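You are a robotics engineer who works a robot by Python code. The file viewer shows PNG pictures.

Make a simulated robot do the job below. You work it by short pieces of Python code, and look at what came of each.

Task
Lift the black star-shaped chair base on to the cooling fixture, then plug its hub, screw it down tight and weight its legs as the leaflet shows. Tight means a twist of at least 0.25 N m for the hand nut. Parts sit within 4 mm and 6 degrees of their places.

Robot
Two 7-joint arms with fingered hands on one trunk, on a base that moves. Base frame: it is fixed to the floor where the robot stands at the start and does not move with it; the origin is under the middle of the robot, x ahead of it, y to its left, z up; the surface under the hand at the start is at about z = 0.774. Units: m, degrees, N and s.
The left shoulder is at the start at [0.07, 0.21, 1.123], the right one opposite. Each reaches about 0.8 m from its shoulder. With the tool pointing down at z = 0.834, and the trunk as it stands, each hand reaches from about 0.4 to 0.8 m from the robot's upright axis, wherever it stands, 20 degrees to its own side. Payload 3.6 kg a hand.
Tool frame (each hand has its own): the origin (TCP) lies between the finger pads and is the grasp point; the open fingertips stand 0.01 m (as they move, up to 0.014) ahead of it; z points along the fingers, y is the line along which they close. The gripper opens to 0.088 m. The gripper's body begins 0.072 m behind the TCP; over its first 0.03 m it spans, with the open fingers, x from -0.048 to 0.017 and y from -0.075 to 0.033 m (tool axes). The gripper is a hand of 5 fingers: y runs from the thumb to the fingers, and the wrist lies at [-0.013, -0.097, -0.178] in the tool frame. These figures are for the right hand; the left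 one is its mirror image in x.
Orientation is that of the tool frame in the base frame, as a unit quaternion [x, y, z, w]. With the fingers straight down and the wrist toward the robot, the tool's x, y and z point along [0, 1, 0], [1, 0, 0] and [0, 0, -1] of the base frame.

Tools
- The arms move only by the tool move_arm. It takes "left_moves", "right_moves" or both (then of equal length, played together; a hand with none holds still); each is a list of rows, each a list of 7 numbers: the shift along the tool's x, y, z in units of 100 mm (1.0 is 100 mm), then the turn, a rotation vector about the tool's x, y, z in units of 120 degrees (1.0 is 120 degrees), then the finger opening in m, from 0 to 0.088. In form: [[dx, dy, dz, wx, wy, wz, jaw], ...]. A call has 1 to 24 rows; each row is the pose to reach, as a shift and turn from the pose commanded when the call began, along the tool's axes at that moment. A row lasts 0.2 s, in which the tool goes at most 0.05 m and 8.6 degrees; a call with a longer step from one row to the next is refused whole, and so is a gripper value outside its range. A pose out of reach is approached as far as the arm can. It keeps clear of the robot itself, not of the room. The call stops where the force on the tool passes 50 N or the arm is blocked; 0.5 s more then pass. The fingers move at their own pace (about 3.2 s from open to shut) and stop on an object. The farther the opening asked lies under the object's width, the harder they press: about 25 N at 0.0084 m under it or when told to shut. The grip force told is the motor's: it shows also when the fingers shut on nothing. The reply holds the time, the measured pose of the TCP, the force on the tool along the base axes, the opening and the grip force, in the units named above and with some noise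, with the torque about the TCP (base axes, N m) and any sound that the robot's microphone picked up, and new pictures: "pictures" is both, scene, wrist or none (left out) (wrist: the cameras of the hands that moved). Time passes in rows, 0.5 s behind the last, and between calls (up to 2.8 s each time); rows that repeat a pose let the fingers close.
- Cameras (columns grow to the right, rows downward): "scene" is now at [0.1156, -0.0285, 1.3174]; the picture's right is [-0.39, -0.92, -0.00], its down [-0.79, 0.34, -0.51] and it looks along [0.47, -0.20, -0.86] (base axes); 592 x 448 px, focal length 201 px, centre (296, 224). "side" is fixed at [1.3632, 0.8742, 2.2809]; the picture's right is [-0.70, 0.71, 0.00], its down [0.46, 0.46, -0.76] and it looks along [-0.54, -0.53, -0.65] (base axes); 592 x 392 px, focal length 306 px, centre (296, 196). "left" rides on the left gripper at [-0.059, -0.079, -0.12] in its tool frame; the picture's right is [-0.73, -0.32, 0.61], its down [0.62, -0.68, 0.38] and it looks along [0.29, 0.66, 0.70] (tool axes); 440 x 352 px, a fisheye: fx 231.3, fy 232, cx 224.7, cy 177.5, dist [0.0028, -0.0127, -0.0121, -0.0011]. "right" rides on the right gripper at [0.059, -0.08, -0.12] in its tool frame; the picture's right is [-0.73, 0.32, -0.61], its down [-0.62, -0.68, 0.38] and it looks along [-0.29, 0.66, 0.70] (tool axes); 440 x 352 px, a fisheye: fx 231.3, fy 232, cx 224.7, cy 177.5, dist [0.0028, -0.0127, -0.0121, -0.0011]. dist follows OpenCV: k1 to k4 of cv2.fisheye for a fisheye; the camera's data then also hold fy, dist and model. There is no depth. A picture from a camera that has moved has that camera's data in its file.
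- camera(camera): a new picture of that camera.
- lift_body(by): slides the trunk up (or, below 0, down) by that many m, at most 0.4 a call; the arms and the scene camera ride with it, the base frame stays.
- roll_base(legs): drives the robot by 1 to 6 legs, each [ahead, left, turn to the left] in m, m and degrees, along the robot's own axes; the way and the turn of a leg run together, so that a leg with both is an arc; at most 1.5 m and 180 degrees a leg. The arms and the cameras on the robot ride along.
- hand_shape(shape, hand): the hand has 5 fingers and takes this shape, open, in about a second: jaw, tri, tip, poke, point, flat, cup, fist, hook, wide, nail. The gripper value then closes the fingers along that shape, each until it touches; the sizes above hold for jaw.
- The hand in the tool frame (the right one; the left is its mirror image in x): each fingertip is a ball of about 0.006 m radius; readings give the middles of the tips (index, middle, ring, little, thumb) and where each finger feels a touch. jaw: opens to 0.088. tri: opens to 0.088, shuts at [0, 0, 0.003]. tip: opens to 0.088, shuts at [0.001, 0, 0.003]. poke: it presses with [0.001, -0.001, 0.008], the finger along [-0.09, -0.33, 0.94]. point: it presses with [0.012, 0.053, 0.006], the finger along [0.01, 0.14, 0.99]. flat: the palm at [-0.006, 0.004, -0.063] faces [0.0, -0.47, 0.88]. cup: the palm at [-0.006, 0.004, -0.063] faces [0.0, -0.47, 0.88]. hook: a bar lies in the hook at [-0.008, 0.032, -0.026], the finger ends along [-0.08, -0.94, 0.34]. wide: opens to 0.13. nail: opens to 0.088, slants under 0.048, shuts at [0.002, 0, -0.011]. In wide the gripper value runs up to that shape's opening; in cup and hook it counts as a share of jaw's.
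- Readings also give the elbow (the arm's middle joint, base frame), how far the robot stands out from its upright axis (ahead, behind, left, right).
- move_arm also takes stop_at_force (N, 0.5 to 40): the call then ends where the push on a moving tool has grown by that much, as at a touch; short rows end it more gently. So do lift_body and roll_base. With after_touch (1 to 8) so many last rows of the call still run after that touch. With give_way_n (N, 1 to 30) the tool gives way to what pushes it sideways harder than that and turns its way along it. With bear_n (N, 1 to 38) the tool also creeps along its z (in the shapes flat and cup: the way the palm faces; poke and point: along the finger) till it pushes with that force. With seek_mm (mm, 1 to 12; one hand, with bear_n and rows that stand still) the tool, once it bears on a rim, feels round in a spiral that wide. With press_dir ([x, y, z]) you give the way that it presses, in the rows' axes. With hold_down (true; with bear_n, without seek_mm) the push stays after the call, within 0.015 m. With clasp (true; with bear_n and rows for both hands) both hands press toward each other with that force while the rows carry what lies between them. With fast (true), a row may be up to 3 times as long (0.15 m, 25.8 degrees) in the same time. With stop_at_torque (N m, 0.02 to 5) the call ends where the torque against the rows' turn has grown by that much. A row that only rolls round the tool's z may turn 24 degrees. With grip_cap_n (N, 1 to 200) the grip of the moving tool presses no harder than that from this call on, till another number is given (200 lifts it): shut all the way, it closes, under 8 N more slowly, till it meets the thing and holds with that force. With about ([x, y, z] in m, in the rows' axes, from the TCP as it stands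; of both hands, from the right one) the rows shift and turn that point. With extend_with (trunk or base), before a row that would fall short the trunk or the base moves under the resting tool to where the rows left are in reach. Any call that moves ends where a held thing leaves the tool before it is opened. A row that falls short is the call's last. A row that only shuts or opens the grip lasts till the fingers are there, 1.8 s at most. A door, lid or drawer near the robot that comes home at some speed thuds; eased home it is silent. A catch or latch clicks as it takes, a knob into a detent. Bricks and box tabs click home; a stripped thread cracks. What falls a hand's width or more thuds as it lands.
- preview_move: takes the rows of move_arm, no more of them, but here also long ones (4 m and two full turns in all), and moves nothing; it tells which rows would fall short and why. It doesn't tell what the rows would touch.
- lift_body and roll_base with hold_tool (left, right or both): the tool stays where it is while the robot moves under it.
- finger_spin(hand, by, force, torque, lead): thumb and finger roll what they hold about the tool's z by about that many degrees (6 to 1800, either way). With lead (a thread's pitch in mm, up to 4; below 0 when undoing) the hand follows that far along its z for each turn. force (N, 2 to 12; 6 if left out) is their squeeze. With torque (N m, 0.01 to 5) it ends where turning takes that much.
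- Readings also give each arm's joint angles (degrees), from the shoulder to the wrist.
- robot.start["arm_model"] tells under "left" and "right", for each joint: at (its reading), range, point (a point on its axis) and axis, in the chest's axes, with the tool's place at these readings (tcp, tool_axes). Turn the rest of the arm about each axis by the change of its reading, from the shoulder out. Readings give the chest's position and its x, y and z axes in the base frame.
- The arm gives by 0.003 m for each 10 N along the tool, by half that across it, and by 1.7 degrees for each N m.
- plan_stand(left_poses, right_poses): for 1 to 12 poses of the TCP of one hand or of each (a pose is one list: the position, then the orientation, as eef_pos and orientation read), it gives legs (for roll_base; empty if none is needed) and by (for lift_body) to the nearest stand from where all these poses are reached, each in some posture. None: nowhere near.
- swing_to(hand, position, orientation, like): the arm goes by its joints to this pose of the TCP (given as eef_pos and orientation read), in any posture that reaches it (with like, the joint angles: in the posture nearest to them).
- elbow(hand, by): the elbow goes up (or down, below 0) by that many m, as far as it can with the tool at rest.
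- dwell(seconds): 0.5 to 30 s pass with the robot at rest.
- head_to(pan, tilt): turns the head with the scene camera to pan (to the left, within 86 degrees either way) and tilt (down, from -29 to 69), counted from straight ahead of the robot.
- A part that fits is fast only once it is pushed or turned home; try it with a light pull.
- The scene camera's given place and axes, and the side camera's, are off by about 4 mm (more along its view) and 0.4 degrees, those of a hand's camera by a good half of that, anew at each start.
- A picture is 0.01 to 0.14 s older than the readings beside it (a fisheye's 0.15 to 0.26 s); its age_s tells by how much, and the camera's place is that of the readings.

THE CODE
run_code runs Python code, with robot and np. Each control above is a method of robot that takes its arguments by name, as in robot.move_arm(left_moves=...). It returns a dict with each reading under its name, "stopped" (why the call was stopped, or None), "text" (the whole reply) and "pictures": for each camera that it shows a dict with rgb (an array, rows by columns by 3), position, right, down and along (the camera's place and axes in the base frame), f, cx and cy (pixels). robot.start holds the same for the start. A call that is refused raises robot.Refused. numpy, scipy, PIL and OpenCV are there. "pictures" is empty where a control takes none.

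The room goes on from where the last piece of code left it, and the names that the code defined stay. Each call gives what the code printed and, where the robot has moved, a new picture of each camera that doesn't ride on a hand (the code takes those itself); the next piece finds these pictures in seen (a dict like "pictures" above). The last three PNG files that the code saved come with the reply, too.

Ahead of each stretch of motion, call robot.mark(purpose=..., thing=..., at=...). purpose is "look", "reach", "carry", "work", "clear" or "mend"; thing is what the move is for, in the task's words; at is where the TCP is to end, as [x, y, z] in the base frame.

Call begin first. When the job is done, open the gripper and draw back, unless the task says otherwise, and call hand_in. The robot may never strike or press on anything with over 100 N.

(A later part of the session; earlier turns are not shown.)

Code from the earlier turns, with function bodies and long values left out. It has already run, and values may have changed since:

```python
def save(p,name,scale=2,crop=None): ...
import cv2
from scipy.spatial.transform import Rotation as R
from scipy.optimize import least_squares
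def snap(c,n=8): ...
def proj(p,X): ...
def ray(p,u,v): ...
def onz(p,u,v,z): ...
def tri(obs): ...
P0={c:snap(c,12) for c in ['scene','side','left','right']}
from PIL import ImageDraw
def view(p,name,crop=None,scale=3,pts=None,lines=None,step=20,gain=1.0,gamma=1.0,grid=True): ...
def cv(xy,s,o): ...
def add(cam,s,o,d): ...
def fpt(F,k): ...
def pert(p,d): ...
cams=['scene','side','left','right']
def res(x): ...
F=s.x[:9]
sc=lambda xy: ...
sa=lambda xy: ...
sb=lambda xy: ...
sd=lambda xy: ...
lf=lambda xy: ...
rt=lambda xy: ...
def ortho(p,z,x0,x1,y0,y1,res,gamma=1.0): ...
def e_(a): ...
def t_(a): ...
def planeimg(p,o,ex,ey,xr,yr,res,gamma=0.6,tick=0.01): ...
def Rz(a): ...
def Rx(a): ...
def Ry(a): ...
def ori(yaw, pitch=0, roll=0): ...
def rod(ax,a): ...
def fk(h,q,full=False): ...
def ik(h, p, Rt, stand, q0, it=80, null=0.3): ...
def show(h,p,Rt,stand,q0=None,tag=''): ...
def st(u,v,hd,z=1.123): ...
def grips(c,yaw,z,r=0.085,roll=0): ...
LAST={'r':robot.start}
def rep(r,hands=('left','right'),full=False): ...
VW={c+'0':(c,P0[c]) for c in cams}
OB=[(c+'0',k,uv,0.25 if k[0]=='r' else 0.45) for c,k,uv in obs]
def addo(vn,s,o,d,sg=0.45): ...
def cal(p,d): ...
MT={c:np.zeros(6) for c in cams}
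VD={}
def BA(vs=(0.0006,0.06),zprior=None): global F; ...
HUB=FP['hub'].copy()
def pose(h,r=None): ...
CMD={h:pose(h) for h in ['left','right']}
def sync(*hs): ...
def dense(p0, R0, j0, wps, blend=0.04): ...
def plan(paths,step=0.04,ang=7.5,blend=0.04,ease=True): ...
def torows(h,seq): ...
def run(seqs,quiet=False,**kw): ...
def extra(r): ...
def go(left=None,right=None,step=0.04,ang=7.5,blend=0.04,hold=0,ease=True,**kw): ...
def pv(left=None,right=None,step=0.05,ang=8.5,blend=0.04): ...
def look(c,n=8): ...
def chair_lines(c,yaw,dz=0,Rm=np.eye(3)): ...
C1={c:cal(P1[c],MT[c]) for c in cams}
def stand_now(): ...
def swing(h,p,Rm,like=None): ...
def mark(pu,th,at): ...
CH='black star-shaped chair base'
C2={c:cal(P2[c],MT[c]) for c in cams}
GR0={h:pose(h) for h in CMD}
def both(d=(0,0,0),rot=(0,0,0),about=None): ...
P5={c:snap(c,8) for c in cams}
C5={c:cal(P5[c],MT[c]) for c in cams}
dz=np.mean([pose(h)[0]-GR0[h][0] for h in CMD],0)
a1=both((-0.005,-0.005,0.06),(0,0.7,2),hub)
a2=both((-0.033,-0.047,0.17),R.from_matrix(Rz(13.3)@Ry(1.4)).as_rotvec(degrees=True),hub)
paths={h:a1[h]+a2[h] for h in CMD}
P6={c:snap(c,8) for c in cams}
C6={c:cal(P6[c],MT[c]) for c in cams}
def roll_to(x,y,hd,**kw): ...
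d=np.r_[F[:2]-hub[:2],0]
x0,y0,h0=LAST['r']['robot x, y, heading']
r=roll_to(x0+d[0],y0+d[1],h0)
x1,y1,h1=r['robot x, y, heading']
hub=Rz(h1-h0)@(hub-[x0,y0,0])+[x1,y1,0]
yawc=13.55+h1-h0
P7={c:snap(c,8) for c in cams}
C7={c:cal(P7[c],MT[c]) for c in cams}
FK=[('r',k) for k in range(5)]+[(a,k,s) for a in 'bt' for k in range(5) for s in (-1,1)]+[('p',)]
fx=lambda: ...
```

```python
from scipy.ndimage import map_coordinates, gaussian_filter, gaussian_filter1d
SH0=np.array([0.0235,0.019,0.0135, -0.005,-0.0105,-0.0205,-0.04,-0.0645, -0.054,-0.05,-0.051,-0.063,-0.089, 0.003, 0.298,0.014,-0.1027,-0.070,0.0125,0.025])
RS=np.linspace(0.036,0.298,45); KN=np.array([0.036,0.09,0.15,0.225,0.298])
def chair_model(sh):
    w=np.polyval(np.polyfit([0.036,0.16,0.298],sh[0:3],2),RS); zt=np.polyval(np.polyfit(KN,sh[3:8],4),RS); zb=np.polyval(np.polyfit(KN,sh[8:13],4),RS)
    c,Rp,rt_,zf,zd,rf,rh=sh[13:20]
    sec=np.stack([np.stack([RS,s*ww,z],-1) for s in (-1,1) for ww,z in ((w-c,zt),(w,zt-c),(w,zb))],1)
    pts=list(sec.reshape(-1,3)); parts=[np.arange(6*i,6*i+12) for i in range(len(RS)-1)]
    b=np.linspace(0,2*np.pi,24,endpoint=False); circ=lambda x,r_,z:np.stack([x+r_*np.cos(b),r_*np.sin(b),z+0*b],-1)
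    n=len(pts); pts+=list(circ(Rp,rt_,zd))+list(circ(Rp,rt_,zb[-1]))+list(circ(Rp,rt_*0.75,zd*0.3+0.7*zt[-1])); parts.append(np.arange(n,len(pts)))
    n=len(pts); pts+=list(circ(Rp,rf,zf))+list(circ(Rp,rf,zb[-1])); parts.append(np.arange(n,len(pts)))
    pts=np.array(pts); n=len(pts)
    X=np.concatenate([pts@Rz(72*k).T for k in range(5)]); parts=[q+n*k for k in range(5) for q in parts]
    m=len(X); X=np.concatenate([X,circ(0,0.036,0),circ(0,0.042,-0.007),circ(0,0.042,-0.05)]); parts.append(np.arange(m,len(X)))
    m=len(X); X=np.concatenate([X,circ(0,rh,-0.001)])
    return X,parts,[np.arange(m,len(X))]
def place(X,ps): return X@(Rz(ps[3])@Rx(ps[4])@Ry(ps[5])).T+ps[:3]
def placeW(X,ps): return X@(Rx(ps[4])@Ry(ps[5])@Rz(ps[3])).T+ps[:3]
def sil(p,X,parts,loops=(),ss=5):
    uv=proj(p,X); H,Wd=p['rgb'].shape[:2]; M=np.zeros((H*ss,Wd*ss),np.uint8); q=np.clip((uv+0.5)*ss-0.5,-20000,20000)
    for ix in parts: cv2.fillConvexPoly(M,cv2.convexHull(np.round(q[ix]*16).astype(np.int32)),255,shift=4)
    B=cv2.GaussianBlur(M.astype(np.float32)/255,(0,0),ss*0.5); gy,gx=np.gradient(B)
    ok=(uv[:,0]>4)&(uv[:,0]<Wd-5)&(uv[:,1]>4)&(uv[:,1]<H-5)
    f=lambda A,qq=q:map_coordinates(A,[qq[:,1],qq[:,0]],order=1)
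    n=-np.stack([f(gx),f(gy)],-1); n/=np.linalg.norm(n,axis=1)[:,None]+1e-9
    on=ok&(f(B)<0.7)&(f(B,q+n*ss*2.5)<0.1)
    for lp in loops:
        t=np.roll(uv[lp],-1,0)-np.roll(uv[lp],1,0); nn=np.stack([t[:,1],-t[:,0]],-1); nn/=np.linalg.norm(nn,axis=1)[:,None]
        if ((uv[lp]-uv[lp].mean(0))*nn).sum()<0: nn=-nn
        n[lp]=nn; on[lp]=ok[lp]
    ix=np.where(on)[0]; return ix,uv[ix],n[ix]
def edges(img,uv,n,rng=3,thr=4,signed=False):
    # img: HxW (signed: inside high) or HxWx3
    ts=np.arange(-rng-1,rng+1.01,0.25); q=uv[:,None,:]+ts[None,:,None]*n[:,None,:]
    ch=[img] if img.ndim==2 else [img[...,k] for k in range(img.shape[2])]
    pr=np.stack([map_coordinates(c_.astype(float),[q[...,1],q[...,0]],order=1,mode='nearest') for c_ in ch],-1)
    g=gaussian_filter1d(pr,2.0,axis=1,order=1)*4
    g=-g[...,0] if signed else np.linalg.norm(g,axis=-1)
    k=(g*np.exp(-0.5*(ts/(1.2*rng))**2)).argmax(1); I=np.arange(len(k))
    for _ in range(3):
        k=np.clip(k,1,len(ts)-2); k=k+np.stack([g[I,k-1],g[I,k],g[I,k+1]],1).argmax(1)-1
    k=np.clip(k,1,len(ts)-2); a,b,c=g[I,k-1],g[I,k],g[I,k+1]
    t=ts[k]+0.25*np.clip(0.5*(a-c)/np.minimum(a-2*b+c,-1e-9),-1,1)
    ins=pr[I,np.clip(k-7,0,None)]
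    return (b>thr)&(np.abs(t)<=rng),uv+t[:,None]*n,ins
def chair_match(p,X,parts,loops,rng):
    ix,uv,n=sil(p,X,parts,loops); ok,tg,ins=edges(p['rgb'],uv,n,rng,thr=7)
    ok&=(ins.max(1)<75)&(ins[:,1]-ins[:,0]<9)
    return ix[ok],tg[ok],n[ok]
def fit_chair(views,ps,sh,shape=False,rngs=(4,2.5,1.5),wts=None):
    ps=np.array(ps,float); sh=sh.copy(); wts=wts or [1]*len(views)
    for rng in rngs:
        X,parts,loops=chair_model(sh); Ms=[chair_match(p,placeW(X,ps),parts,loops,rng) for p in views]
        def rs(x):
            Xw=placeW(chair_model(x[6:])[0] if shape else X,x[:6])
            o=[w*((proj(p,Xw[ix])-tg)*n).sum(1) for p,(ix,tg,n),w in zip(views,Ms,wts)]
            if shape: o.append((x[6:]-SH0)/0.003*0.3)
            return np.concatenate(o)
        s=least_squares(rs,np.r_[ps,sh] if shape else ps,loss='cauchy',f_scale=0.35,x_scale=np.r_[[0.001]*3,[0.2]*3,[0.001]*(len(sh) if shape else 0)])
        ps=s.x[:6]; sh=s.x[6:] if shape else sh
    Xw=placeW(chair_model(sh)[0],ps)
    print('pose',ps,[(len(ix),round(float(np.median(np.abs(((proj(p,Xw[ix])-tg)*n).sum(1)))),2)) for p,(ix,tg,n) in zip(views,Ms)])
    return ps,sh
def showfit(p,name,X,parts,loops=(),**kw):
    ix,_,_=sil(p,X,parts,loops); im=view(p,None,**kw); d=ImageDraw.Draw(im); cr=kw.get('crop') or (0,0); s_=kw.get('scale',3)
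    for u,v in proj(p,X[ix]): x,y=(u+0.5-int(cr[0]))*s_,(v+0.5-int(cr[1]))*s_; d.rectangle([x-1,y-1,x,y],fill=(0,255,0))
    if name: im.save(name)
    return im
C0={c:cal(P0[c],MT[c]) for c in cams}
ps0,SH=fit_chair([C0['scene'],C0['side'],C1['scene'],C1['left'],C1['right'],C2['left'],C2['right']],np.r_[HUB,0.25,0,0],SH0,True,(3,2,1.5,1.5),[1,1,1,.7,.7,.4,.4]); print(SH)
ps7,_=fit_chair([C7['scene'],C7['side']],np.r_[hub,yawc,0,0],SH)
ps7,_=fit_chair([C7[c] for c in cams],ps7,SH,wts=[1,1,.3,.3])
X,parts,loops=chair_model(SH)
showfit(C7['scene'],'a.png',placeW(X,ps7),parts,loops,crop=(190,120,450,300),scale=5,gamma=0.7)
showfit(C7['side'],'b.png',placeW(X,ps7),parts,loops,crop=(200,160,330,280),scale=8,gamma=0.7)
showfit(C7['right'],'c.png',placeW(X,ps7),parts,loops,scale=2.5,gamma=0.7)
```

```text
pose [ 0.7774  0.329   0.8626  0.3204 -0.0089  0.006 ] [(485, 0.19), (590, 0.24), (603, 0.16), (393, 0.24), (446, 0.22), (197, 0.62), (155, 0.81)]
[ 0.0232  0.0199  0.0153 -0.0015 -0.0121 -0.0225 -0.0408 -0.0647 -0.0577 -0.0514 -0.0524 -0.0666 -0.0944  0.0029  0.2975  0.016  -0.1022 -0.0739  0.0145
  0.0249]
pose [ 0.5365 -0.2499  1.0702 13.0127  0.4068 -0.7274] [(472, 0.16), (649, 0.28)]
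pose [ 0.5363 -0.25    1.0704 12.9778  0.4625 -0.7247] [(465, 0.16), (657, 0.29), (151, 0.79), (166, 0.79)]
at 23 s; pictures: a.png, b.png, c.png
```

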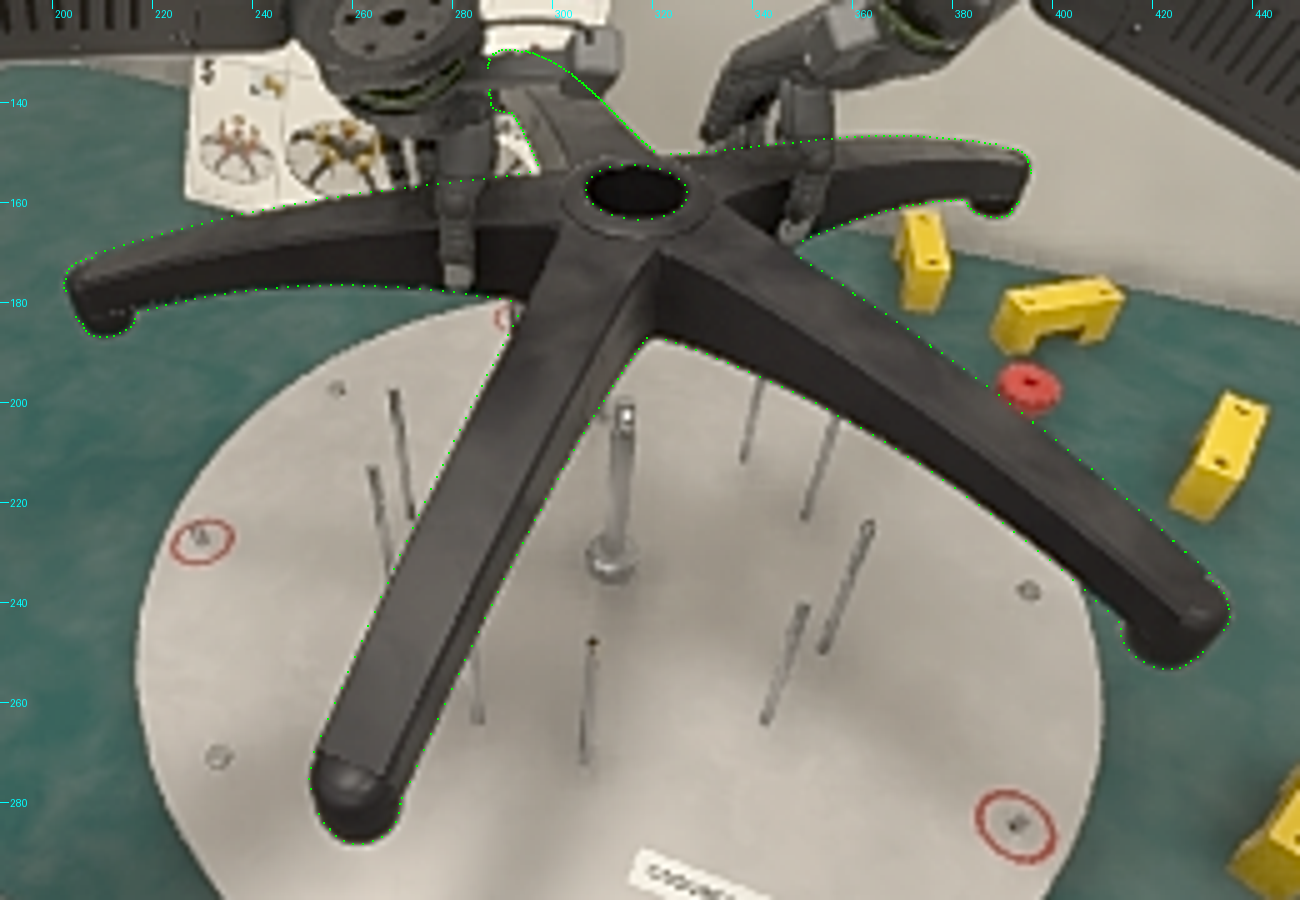

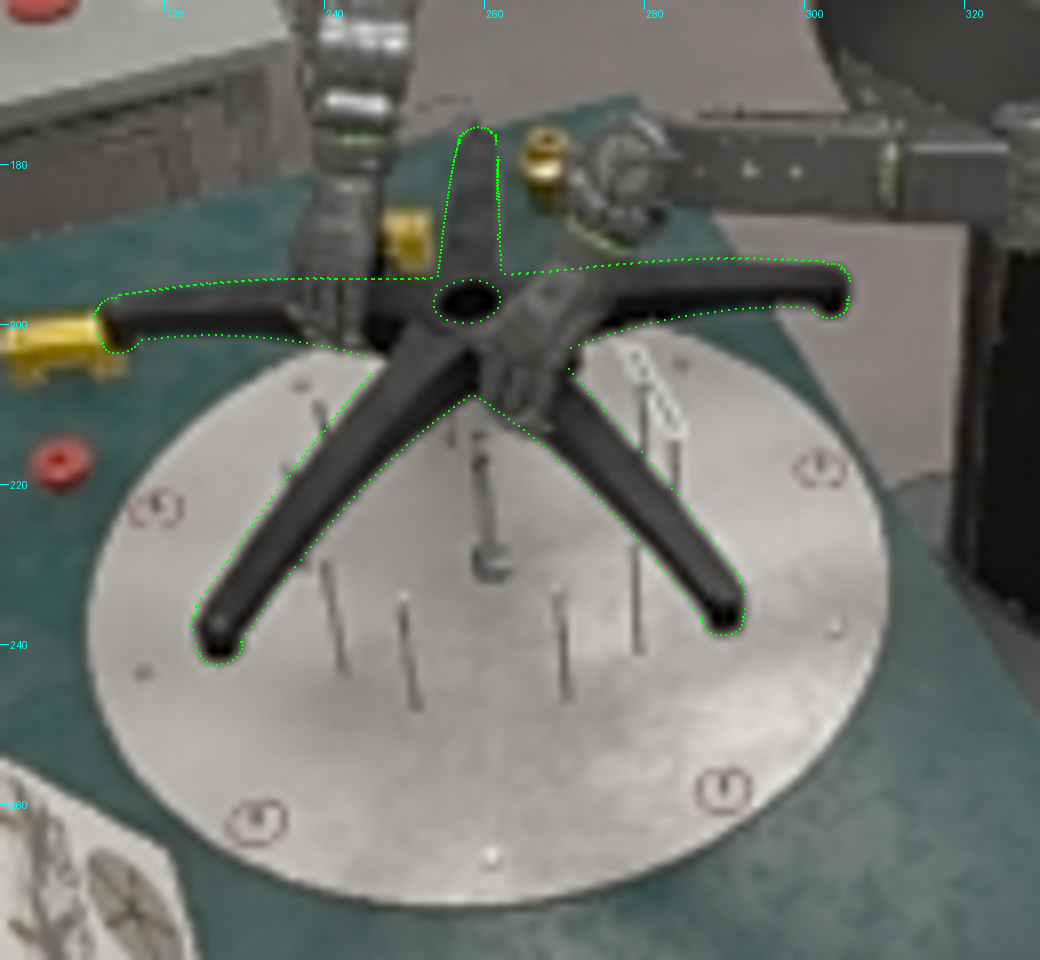

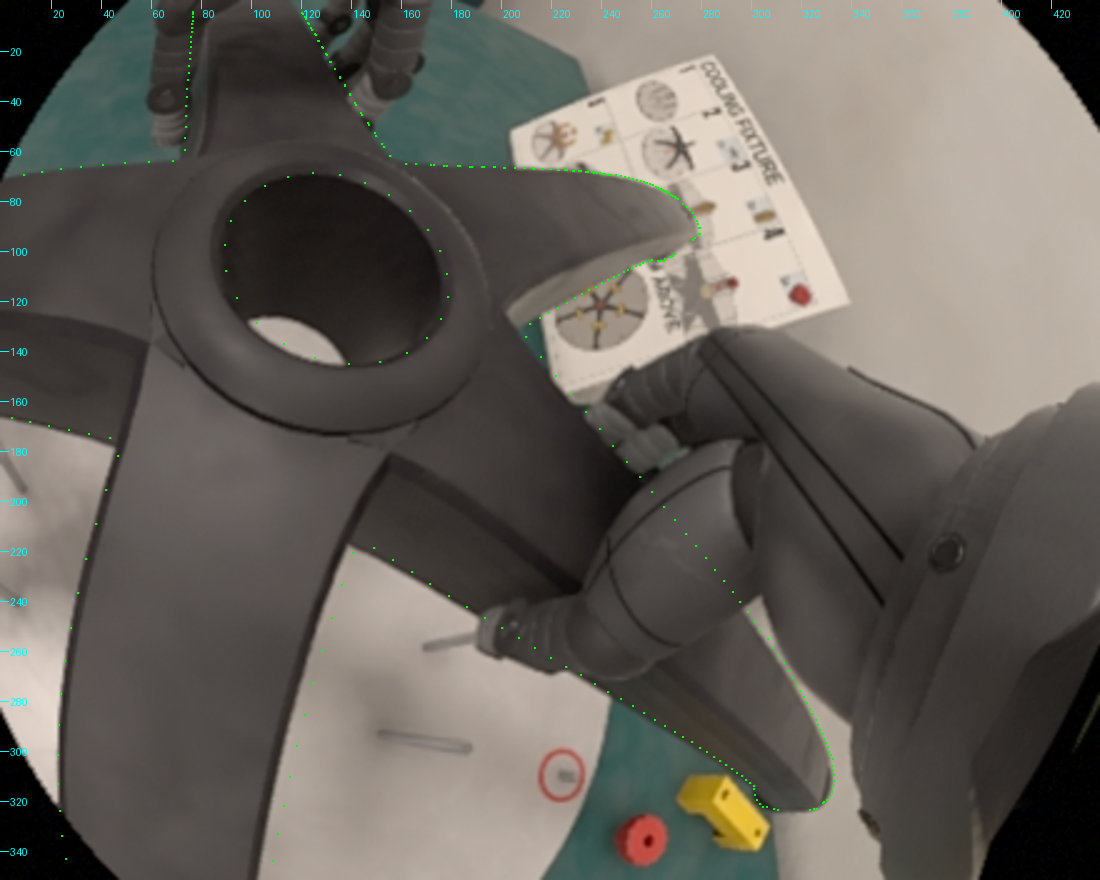

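```python
from scipy.optimize import minimize
def ringfind(p,k,rr=0.0215):
    a=p['rgb'].astype(float); red=gaussian_filter(a[...,0]-(a[...,1]+a[...,2])/2,0.6)
    c=fpt(F,('r',k)); uv=proj(p,[c+rr*e_(b) for b in np.linspace(0,2*np.pi,48,endpoint=False)]); c2=proj(p,c)[0]
    H,Wd=red.shape
    if uv.min()<3 or uv[:,0].max()>Wd-4 or uv[:,1].max()>H-4: return None
    smp=lambda d:map_coordinates(red,((uv-c2)*d[2]+c2+d[:2]).T[::-1],order=1)
    best=max(((smp(np.array([i,j,1])).mean(),i,j) for i in range(-4,5) for j in range(-4,5)))
    s=minimize(lambda d:-smp(d).mean(),[best[1]+.01,best[2]+.01,1],method='Powell')
    v=smp(s.x); bg=smp(s.x*[1,1,0.6])
    if np.mean(v>np.median(bg)+12)<0.9: return None
    return c2+s.x[:2],s.x
def addview(name,c,p):
    VW[name]=(c,p); q=cal(p,MT[c])
    for k in range(5):
        f=ringfind(q,k)
        if f is not None:
            OB[:]=[o for o in OB if not (o[0]==name and o[1]==('r',k))]; OB.append((name,('r',k),tuple(f[0]),0.15)); print(name,k,f[1].round(2),end='; ')
    print()
for v in list(VW): addview(v,*VW[v])
for c in ['scene','left','right']: addview(c+'7',c,P7[c])
BA(vs=(0.0006,0.08),zprior=(0.774,0.0005))
def chair_to(ps,tgt):
    Rc=Rx(ps[4])@Ry(ps[5])@Rz(ps[3]); Rt=Rx(tgt[4])@Ry(tgt[5])@Rz(tgt[3])
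    return both(np.array(tgt[:3])-ps[:3],R.from_matrix(Rt@Rc.T).as_rotvec(degrees=True),ps[:3])
YF=np.degrees(F[3])-144
a1=chair_to(ps7,[F[0],F[1],1.01,YF,0,0]); a2=chair_to(ps7,[F[0],F[1],0.901,YF,0,0])
mark('carry',CH,a2['right'][0][0]-[0,0,0.024])
r=go(**{h:a1[h]+a2[h] for h in CMD},step=0.012,ang=2.5)
P8={c:snap(c,8) for c in cams}; C8={c:cal(P8[c],MT[c]) for c in cams}
ps8,_=fit_chair([C8['scene'],C8['side']],[F[0],F[1],0.901,YF,0,0],SH)
ps8,_=fit_chair([C8[c] for c in cams],ps8,SH,wts=[1,1,.3,.3])
showfit(C8['scene'],'a.png',placeW(X,ps8),parts,loops,crop=(200,160,420,340),scale=6,gamma=0.7)
showfit(C8['left'],'b.png',placeW(X,ps8),parts,loops,scale=2.5,gamma=0.7,pts=fx())
showfit(C8['right'],'c.png',placeW(X,ps8),parts,loops,scale=2.5,gamma=0.7,pts=fx())
```

```text
scene0 0 [ 0.12 -0.29  0.93]; scene0 1 [ 0.17 -0.1   0.92]; scene0 4 [ 0.17 -0.29  0.93]; 

left0 3 [0.25 0.15 0.92]; left0 4 [0.26 0.26 0.94]; 
right0 1 [-0.25 -0.05  0.94]; right0 2 [-0.45 -0.14  0.93]; 
scene1 4 [ 0.06 -0.16  0.94]; 

right1 3 [ 0.35 -0.25  0.92]; right1 4 [ 0.55 -0.09  0.94]; 
scene7 0 [ 0.14 -0.19  0.94]; scene7 1 [ 0.26 -0.09  0.93]; scene7 4 [ 0.09 -0.1   0.9 ]; 
left7 4 [-0.78 -0.5   0.94]; 
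right7 2 [-1.05 -0.51  0.93]; 
scene0 rms 0.19 max 0.52 ('t', 1, -1) [ 0.1 -0.  -0.2] [ 0.   -0.   -0.02]
side0 rms 0.11 max 0.26 ('f', 'hub') [-0.  -0.   0.1] [-0.01  0.01  0.  ]
left0 rms 0.31 max 0.94 ('b', 0, -1) [-0.5 -0.6  0.3] [ 0.04 -0.05 -0.04]
right0 rms 0.31 max 0.64 ('b', 1, -1) [-0.  -0.1 -0.3] [0.03 0.04 0.02]
scene1 rms 0.28 max 0.68 ('t', 2, -1) [-0.   0.   0.1] [-0.01  0.02  0.02]
left1 rms 0.21 max 0.46 ('r', 3) [0.1 0.3 0. ] [-0.04  0.01  0.07]
right1 rms 0.20 max 0.45 ('b', 2, 1) [-0.4  0.   0. ] [-0.01 -0.1   0.03]
scene7 rms 0.04 max 0.05 ('r', 0) [-0.1  0.1  0.1] [-0.   -0.03  0.  ]
left7 rms 0.04 max 0.05 ('r', 4) [ 0.4  0.2 -0.1] [-0.03  0.05 -0.03]
right7 rms 0.05 max 0.06 ('r', 2) [ 0.5  0.2 -0.1] [-0.03  0.06 -0.04]
F [ 0.5371 -0.2544  0.7739  2.7452  0.2975  0.1498  0.0359  0.1264  0.1576] 157.29041608306935 sd [0.0012 0.0012 0.0005 0.0014] cost 57.82524424163846 355
scene [ 1.4  1.9 -1.2] [-0.15 -0.12  0.01] sd [1.3 1.2 1.1]
side [-0.2 -0.4  3.6] [-0.27  0.29  0.1 ] sd [3.4 3.2 3.1]
left [ 0.4 -1.3  3. ] [-0.27  0.1   0.01] sd [1.1 1.2 1.1]
right [ 1.   1.6 -5.2] [-0.13 -0.05  0.07] sd [1.1 1.2 1. ]
{'hub': array([0.7757, 0.3282, 0.8622]), 'lbl': array([1.0511, 0.168 , 0.762 ]), 'ltl': array([1.1907, 0.1115, 1.0238]), 'ltr': array([ 1.0271, -0.2765,  1.0233]), 'nut': array([ 0.7209, -0.6062,  0.7847]), 'tc': array([0.6035, 0.8019, 0.7562])}
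   left err mm [-1.8 -1.1  1. ] deg [ 0.05 -0.11 -0.12]
   right err mm [-1.1 -2.4  1.6] deg [0.23 0.2  0.12]
t 27.3 stopped None base [-0.0483, -0.198, 0.2] chest z 1.1215
  left [ 0.5425 -0.1701  0.8662] ypr [-4.5 -1.9 -0.9] F [-1.5, 1.7, -7.4] T [-0.02, -0.18, -0.25] open 0.0343 grip 24.6 q [ 102.   19. -119.   91.   62.  -54.   84.]
  right [ 0.5814 -0.3285  0.8676] ypr [31.8 -2.2  0.7] F [-0.1, -1.6, -7.6] T [0.05, -0.2, 0.1] open 0.0341 grip 25.4 q [ 81.  37. -88.  82.  74. -51.  17.]
    left_touch : [[-0.0046, 0.025, 0.0043], [0.009, 0.0234, 0.0033], [0.0225, 0.0232, 0.0009], [0.0353, 0.0211, -0.0094], [0.0009, -0.0234, 0.003]]
    right_touch : [[0.006, 0.024, 0.0028], [-0.0091, 0.0229, 0.0035], [-0.0233, 0.0213, 0.0013], [-0.0362, 0.0198, -0.0096], [-0.0004, -0.0235, 0.0027]]
    left joints allow a turn about the tool's z of : [110.0, -80.0]
    right joints allow a turn about the tool's z of : [110.0, -60.0]
pose [ 0.5354 -0.2545  0.9013 13.4928 -0.1466  0.1282] [(602, 0.18), (652, 0.27)]
pose [ 0.5354 -0.2545  0.9017 13.5232 -0.098   0.0198] [(599, 0.18), (638, 0.28), (163, 0.88), (149, 0.67)]
at 27 s; pictures: scene, side, a.png, b.png, c.png
```

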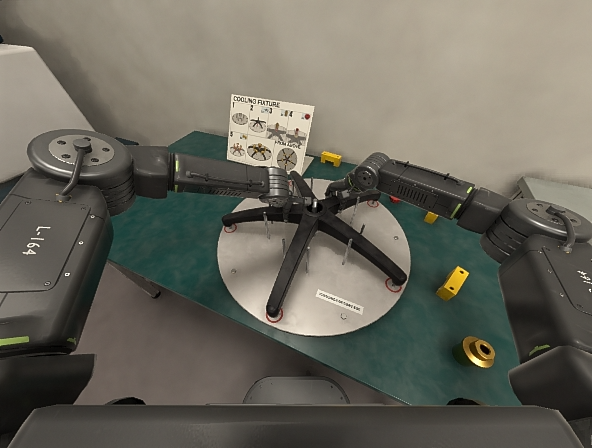

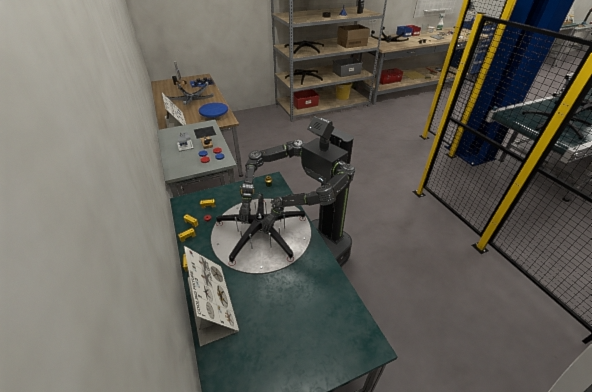

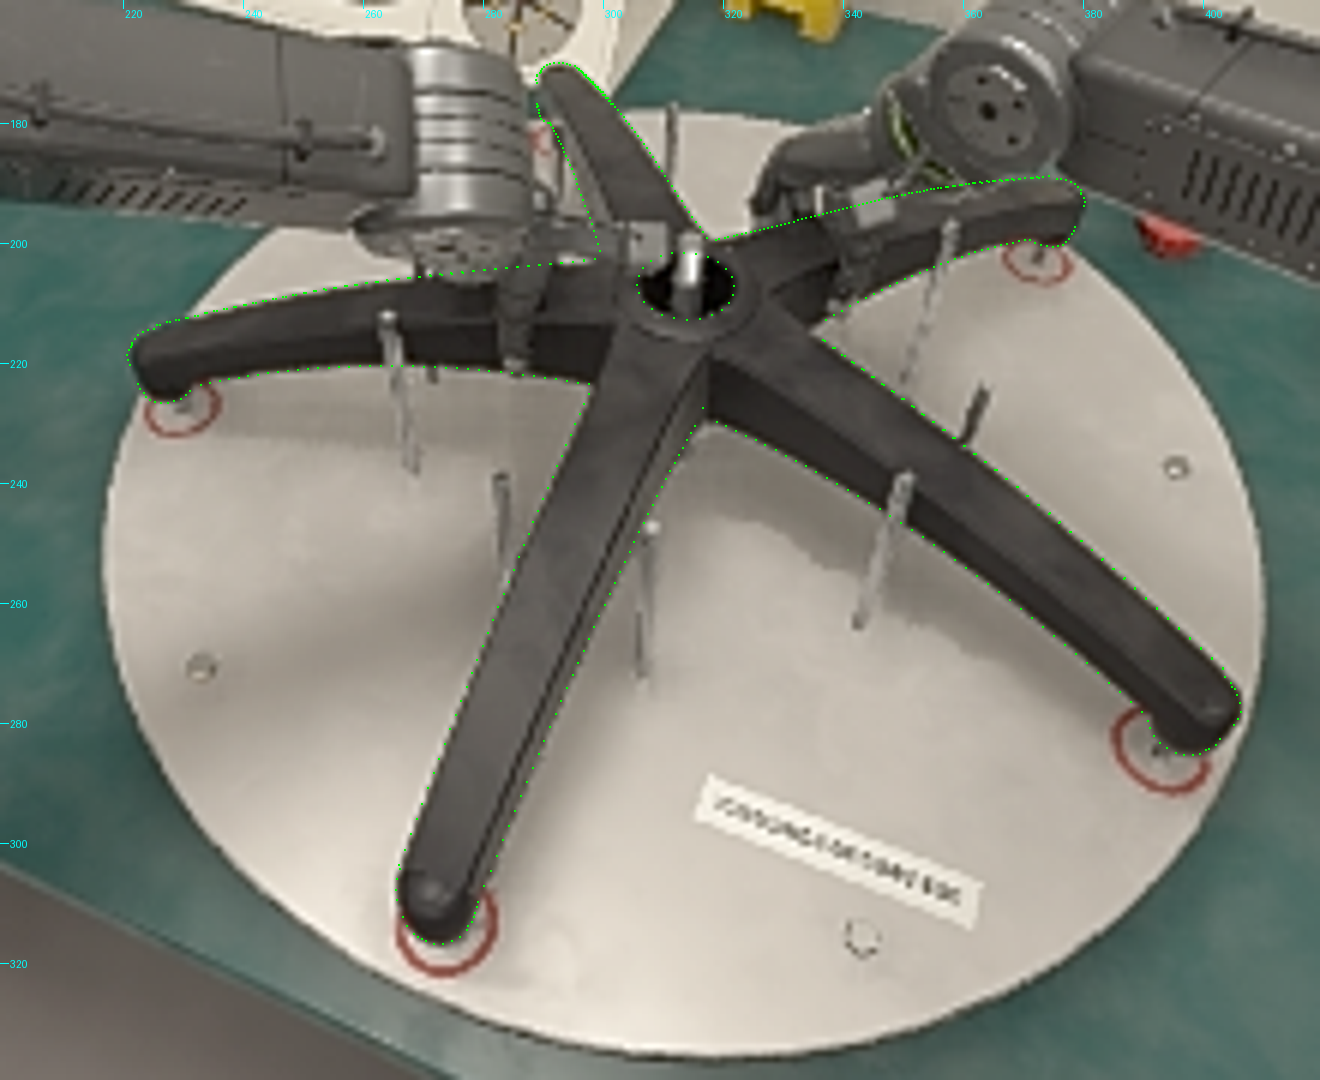

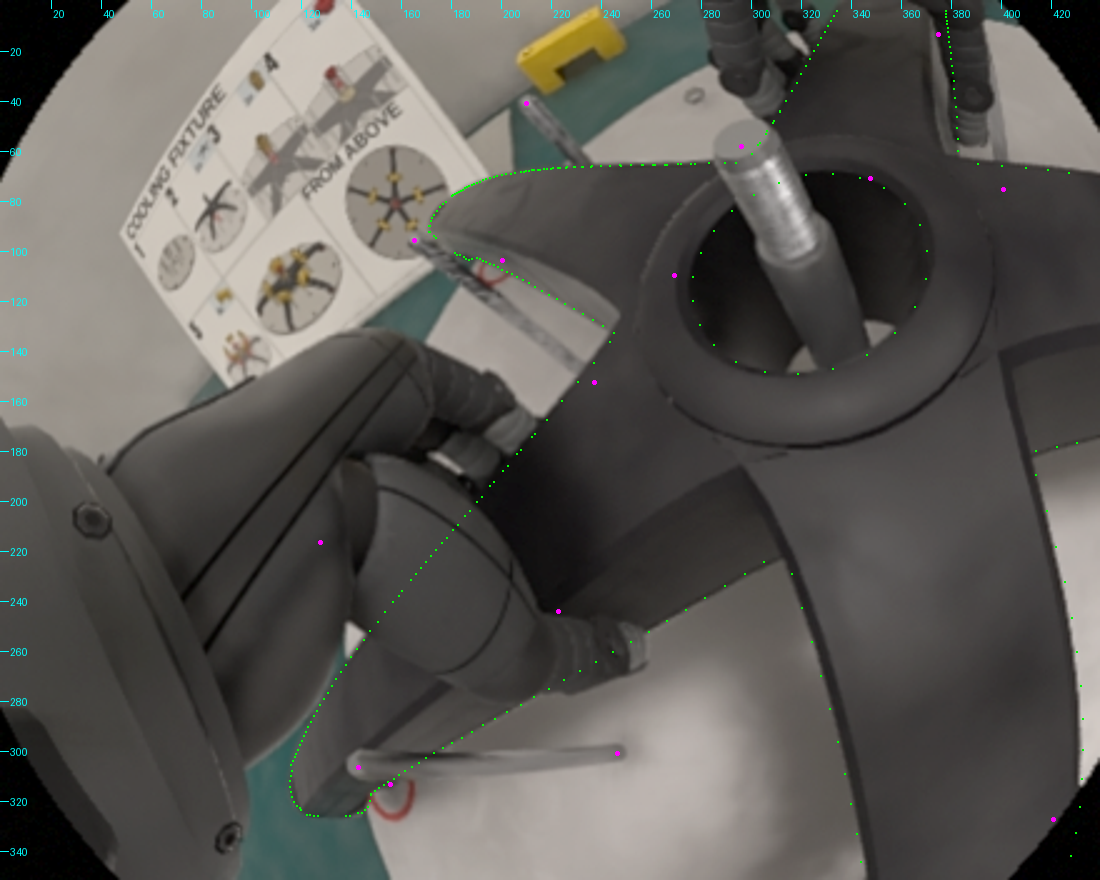

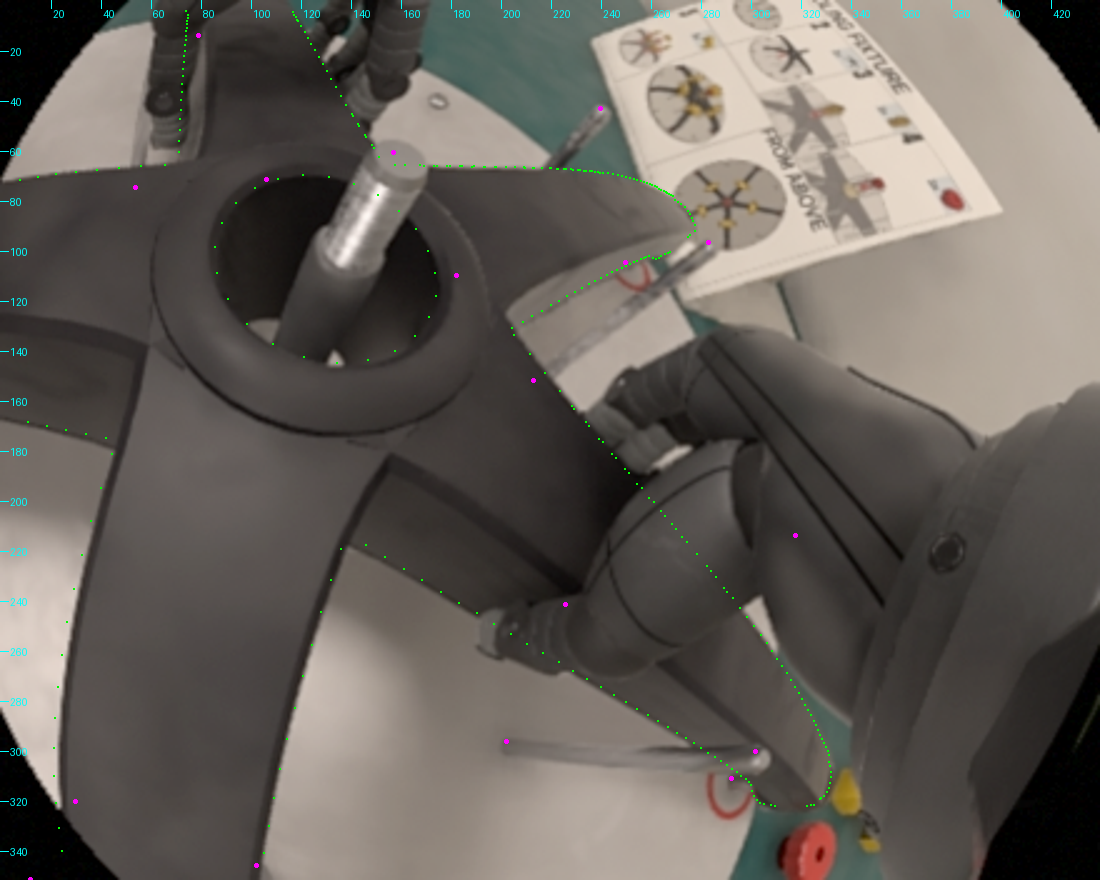

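```python
for c in ['scene','left','right']: VW[c+'8']=(c,P8[c])
addo('left8',2.5,(0,0),{('p',):(747,148),('t',3,-1):(527,104),('t',4,1):(358,763),('b',4,1):(621,752)},0.6)
addo('right8',2.5,(0,0),{('p',):(400,161),('t',3,1):(603,113),('t',3,-1):(713,247),('t',2,-1):(760,760),('b',2,-1):(506,748)},0.6)
addo('scene8',6,(200,160),{('r',4):(182.5,409),('r',0):(446.5,925),('r',1):(1161,749),('r',2):(1037,262)},0.25)
BA(vs=(0.0006,0.08),zprior=(0.774,0.0005))
C8={c:cal(P8[c],MT[c]+VD.get(c+'8',VD['side0'])) for c in cams}
ps8,_=fit_chair([C8['scene'],C8['side']],ps8,SH)
psh,_=fit_chair([C8['left'],C8['right']],ps8,SH,wts=[.5,.5])
ps8,_=fit_chair([C8[c] for c in cams],ps8,SH,wts=[1,1,.4,.4])
YF=np.degrees(F[3])-144; print(F[:2],YF)
```

```text
scene0 rms 0.21 max 0.58 ('t', 1, -1) [ 0.1 -0.1 -0.3] [ 0.01 -0.01 -0.02]
side0 rms 0.11 max 0.28 ('f', 'lbl') [-0.  -0.   0.1] [-0.01  0.01  0.01]
left0 rms 0.32 max 0.95 ('b', 0, -1) [-0.3 -0.7  0.4] [ 0.03 -0.05 -0.02]
right0 rms 0.30 max 0.61 ('b', 0, 1) [ 0.3  0.1 -0.5] [0.01 0.02 0.05]
scene1 rms 0.27 max 0.66 ('t', 2, -1) [0.  0.  0.1] [-0.01  0.03  0.01]
left1 rms 0.24 max 0.55 ('r', 3) [0.2 0.4 0.1] [-0.04  0.01  0.08]
right1 rms 0.22 max 0.53 ('t', 4, -1) [-0.3  0.1  0. ] [-0.01 -0.12  0.05]
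scene7 rms 0.04 max 0.06 ('r', 0) [0.1 0.1 0.1] [-0.01 -0.   -0.01]
left7 rms 0.04 max 0.05 ('r', 4) [ 0.4  0.1 -0.1] [-0.01  0.05 -0.03]
right7 rms 0.08 max 0.08 ('r', 2) [ 0.6  0.5 -0.3] [-0.09  0.07 -0.05]
scene8 rms 0.11 max 0.15 ('r', 0) [-0.2 -0.   0.1] [ 0.01 -0.02  0.02]
left8 rms 0.68 max 1.00 ('t', 4, 1) [-0.3  0.1 -0.2] [-0.   -0.   -0.03]
right8 rms 0.49 max 0.96 ('b', 2, -1) [-0.5 -0.6  0.5] [ 0.07  0.02 -0.04]
F [ 0.5384 -0.2554  0.7739  2.7452  0.2977  0.1499  0.036   0.1268  0.1573] 157.28591237682653 sd [0.001  0.001  0.0005 0.0013] cost 72.61850240215342 399
scene [ 1.6  0.9 -0.7] [-0.14 -0.11  0.02] sd [1.2 1.1 1.1]
side [-0.5 -0.3  2.6] [-0.28  0.26  0.13] sd [3.4 3.2 3. ]
left [-0.  -2.5  3.3] [-0.26  0.12 -0.03] sd [0.9 1.  0.9]
right [ 1.6  0.9 -4.3] [-0.14  0.02  0.02] sd [1.  1.  0.9]
{'hub': array([0.7772, 0.3277, 0.8621]), 'lbl': array([1.0528, 0.1673, 0.7619]), 'ltl': array([1.1922, 0.1109, 1.024 ]), 'ltr': array([ 1.0287, -0.2774,  1.0236]), 'nut': array([ 0.7224, -0.6075,  0.785 ]), 'tc': array([0.6049, 0.8016, 0.756 ])}
pose [ 0.5369 -0.2545  0.9017 13.4794 -0.1298  0.0915] [(603, 0.18), (654, 0.27)]
pose [ 0.5365 -0.2553  0.9035 13.6371 -0.021   0.0884] [(185, 0.49), (166, 0.38)]
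pose [ 0.5365 -0.2543  0.9024 13.51   -0.1262 -0.0781] [(601, 0.19), (657, 0.28), (161, 0.65), (155, 0.45)]
[ 0.5384 -0.2554] 13.28591237682653
at 27 s; pictures: none, as the robot has not moved
```

```python
cur=np.array([0.5367,-0.2547,0.9022,13.51,-0.1,0.05])
a1=chair_to(cur,[F[0],F[1],0.895,YF,0,0]); a2=chair_to(cur,[F[0],F[1],0.8735,YF,0,0])
mark('carry',CH,a2['right'][0][0])
r=go(**{h:a1[h]+a2[h] for h in CMD},step=0.003,ang=2.5,stop_at_force=11,hold=1)
P9={c:snap(c,8) for c in cams}; C9={c:cal(P9[c],MT[c]+VD.get(c+'8',VD['side0'])) for c in cams}
ps9,_=fit_chair([C9['scene'],C9['side']],[F[0],F[1],0.88,YF,0,0],SH)
ps9,_=fit_chair([C9[c] for c in cams],ps9,SH,wts=[1,1,.3,.3])
view(C9['scene'],'a.png',crop=(200,160,420,340),scale=6,gamma=0.7)
view(C9['left'],'b.png',scale=2.5,gamma=0.7)
view(C9['right'],'c.png',scale=2.5,gamma=0.7)
```

```text
left err mm [-1.9 -1.8  3.6] deg [-0.06 -0.22  0.02]
   right err mm [-0.9 -2.8  3.3] deg [ 0.11 -0.01 -0.26]
t 30.0 stopped None base [-0.0482, -0.198, 0.1] chest z 1.1225
  left [ 0.5444 -0.1714  0.8403] ypr [-4.6 -1.8 -0.9] F [-1.8, 3.1, -1.1] T [0.07, -0.21, -0.12] open 0.0326 grip 24.5 q [  99.   17. -121.   89.   59.  -52.   86.]
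  right [ 0.583  -0.3296  0.8405] ypr [31.2 -2.   0.6] F [3.1, -3.6, -5.8] T [0.04, -0.18, 0.09] open 0.034 grip 24.9 q [ 78.  36. -89.  80.  72. -48.  17.]
    left_touch : [[-0.0053, 0.0251, 0.004], [0.0089, 0.0241, 0.0042], [0.0246, 0.0227, 0.0016], [0.0365, 0.0211, -0.0104], [0.0008, -0.0239, 0.0034]]
    right_touch : [[0.0061, 0.0236, 0.0049], [-0.0091, 0.0228, 0.0021], [-0.0237, 0.0216, 0.0013], [-0.0341, 0.0194, -0.0098], [-0.0003, -0.025, 0.003]]
    left joints allow a turn about the tool's z of : [30.0, -80.0]
    right joints allow a turn about the tool's z of : [110.0, -60.0]
pose [ 0.5381 -0.2557  0.8759 13.4432  0.1637 -0.099 ] [(568, 0.2), (669, 0.25)]
pose [ 0.5379 -0.2558  0.8764 13.4382  0.1724 -0.2418] [(578, 0.2), (667, 0.28), (170, 0.59), (160, 0.42)]
at 30 s; pictures: scene, side, a.png, b.png, c.png
```

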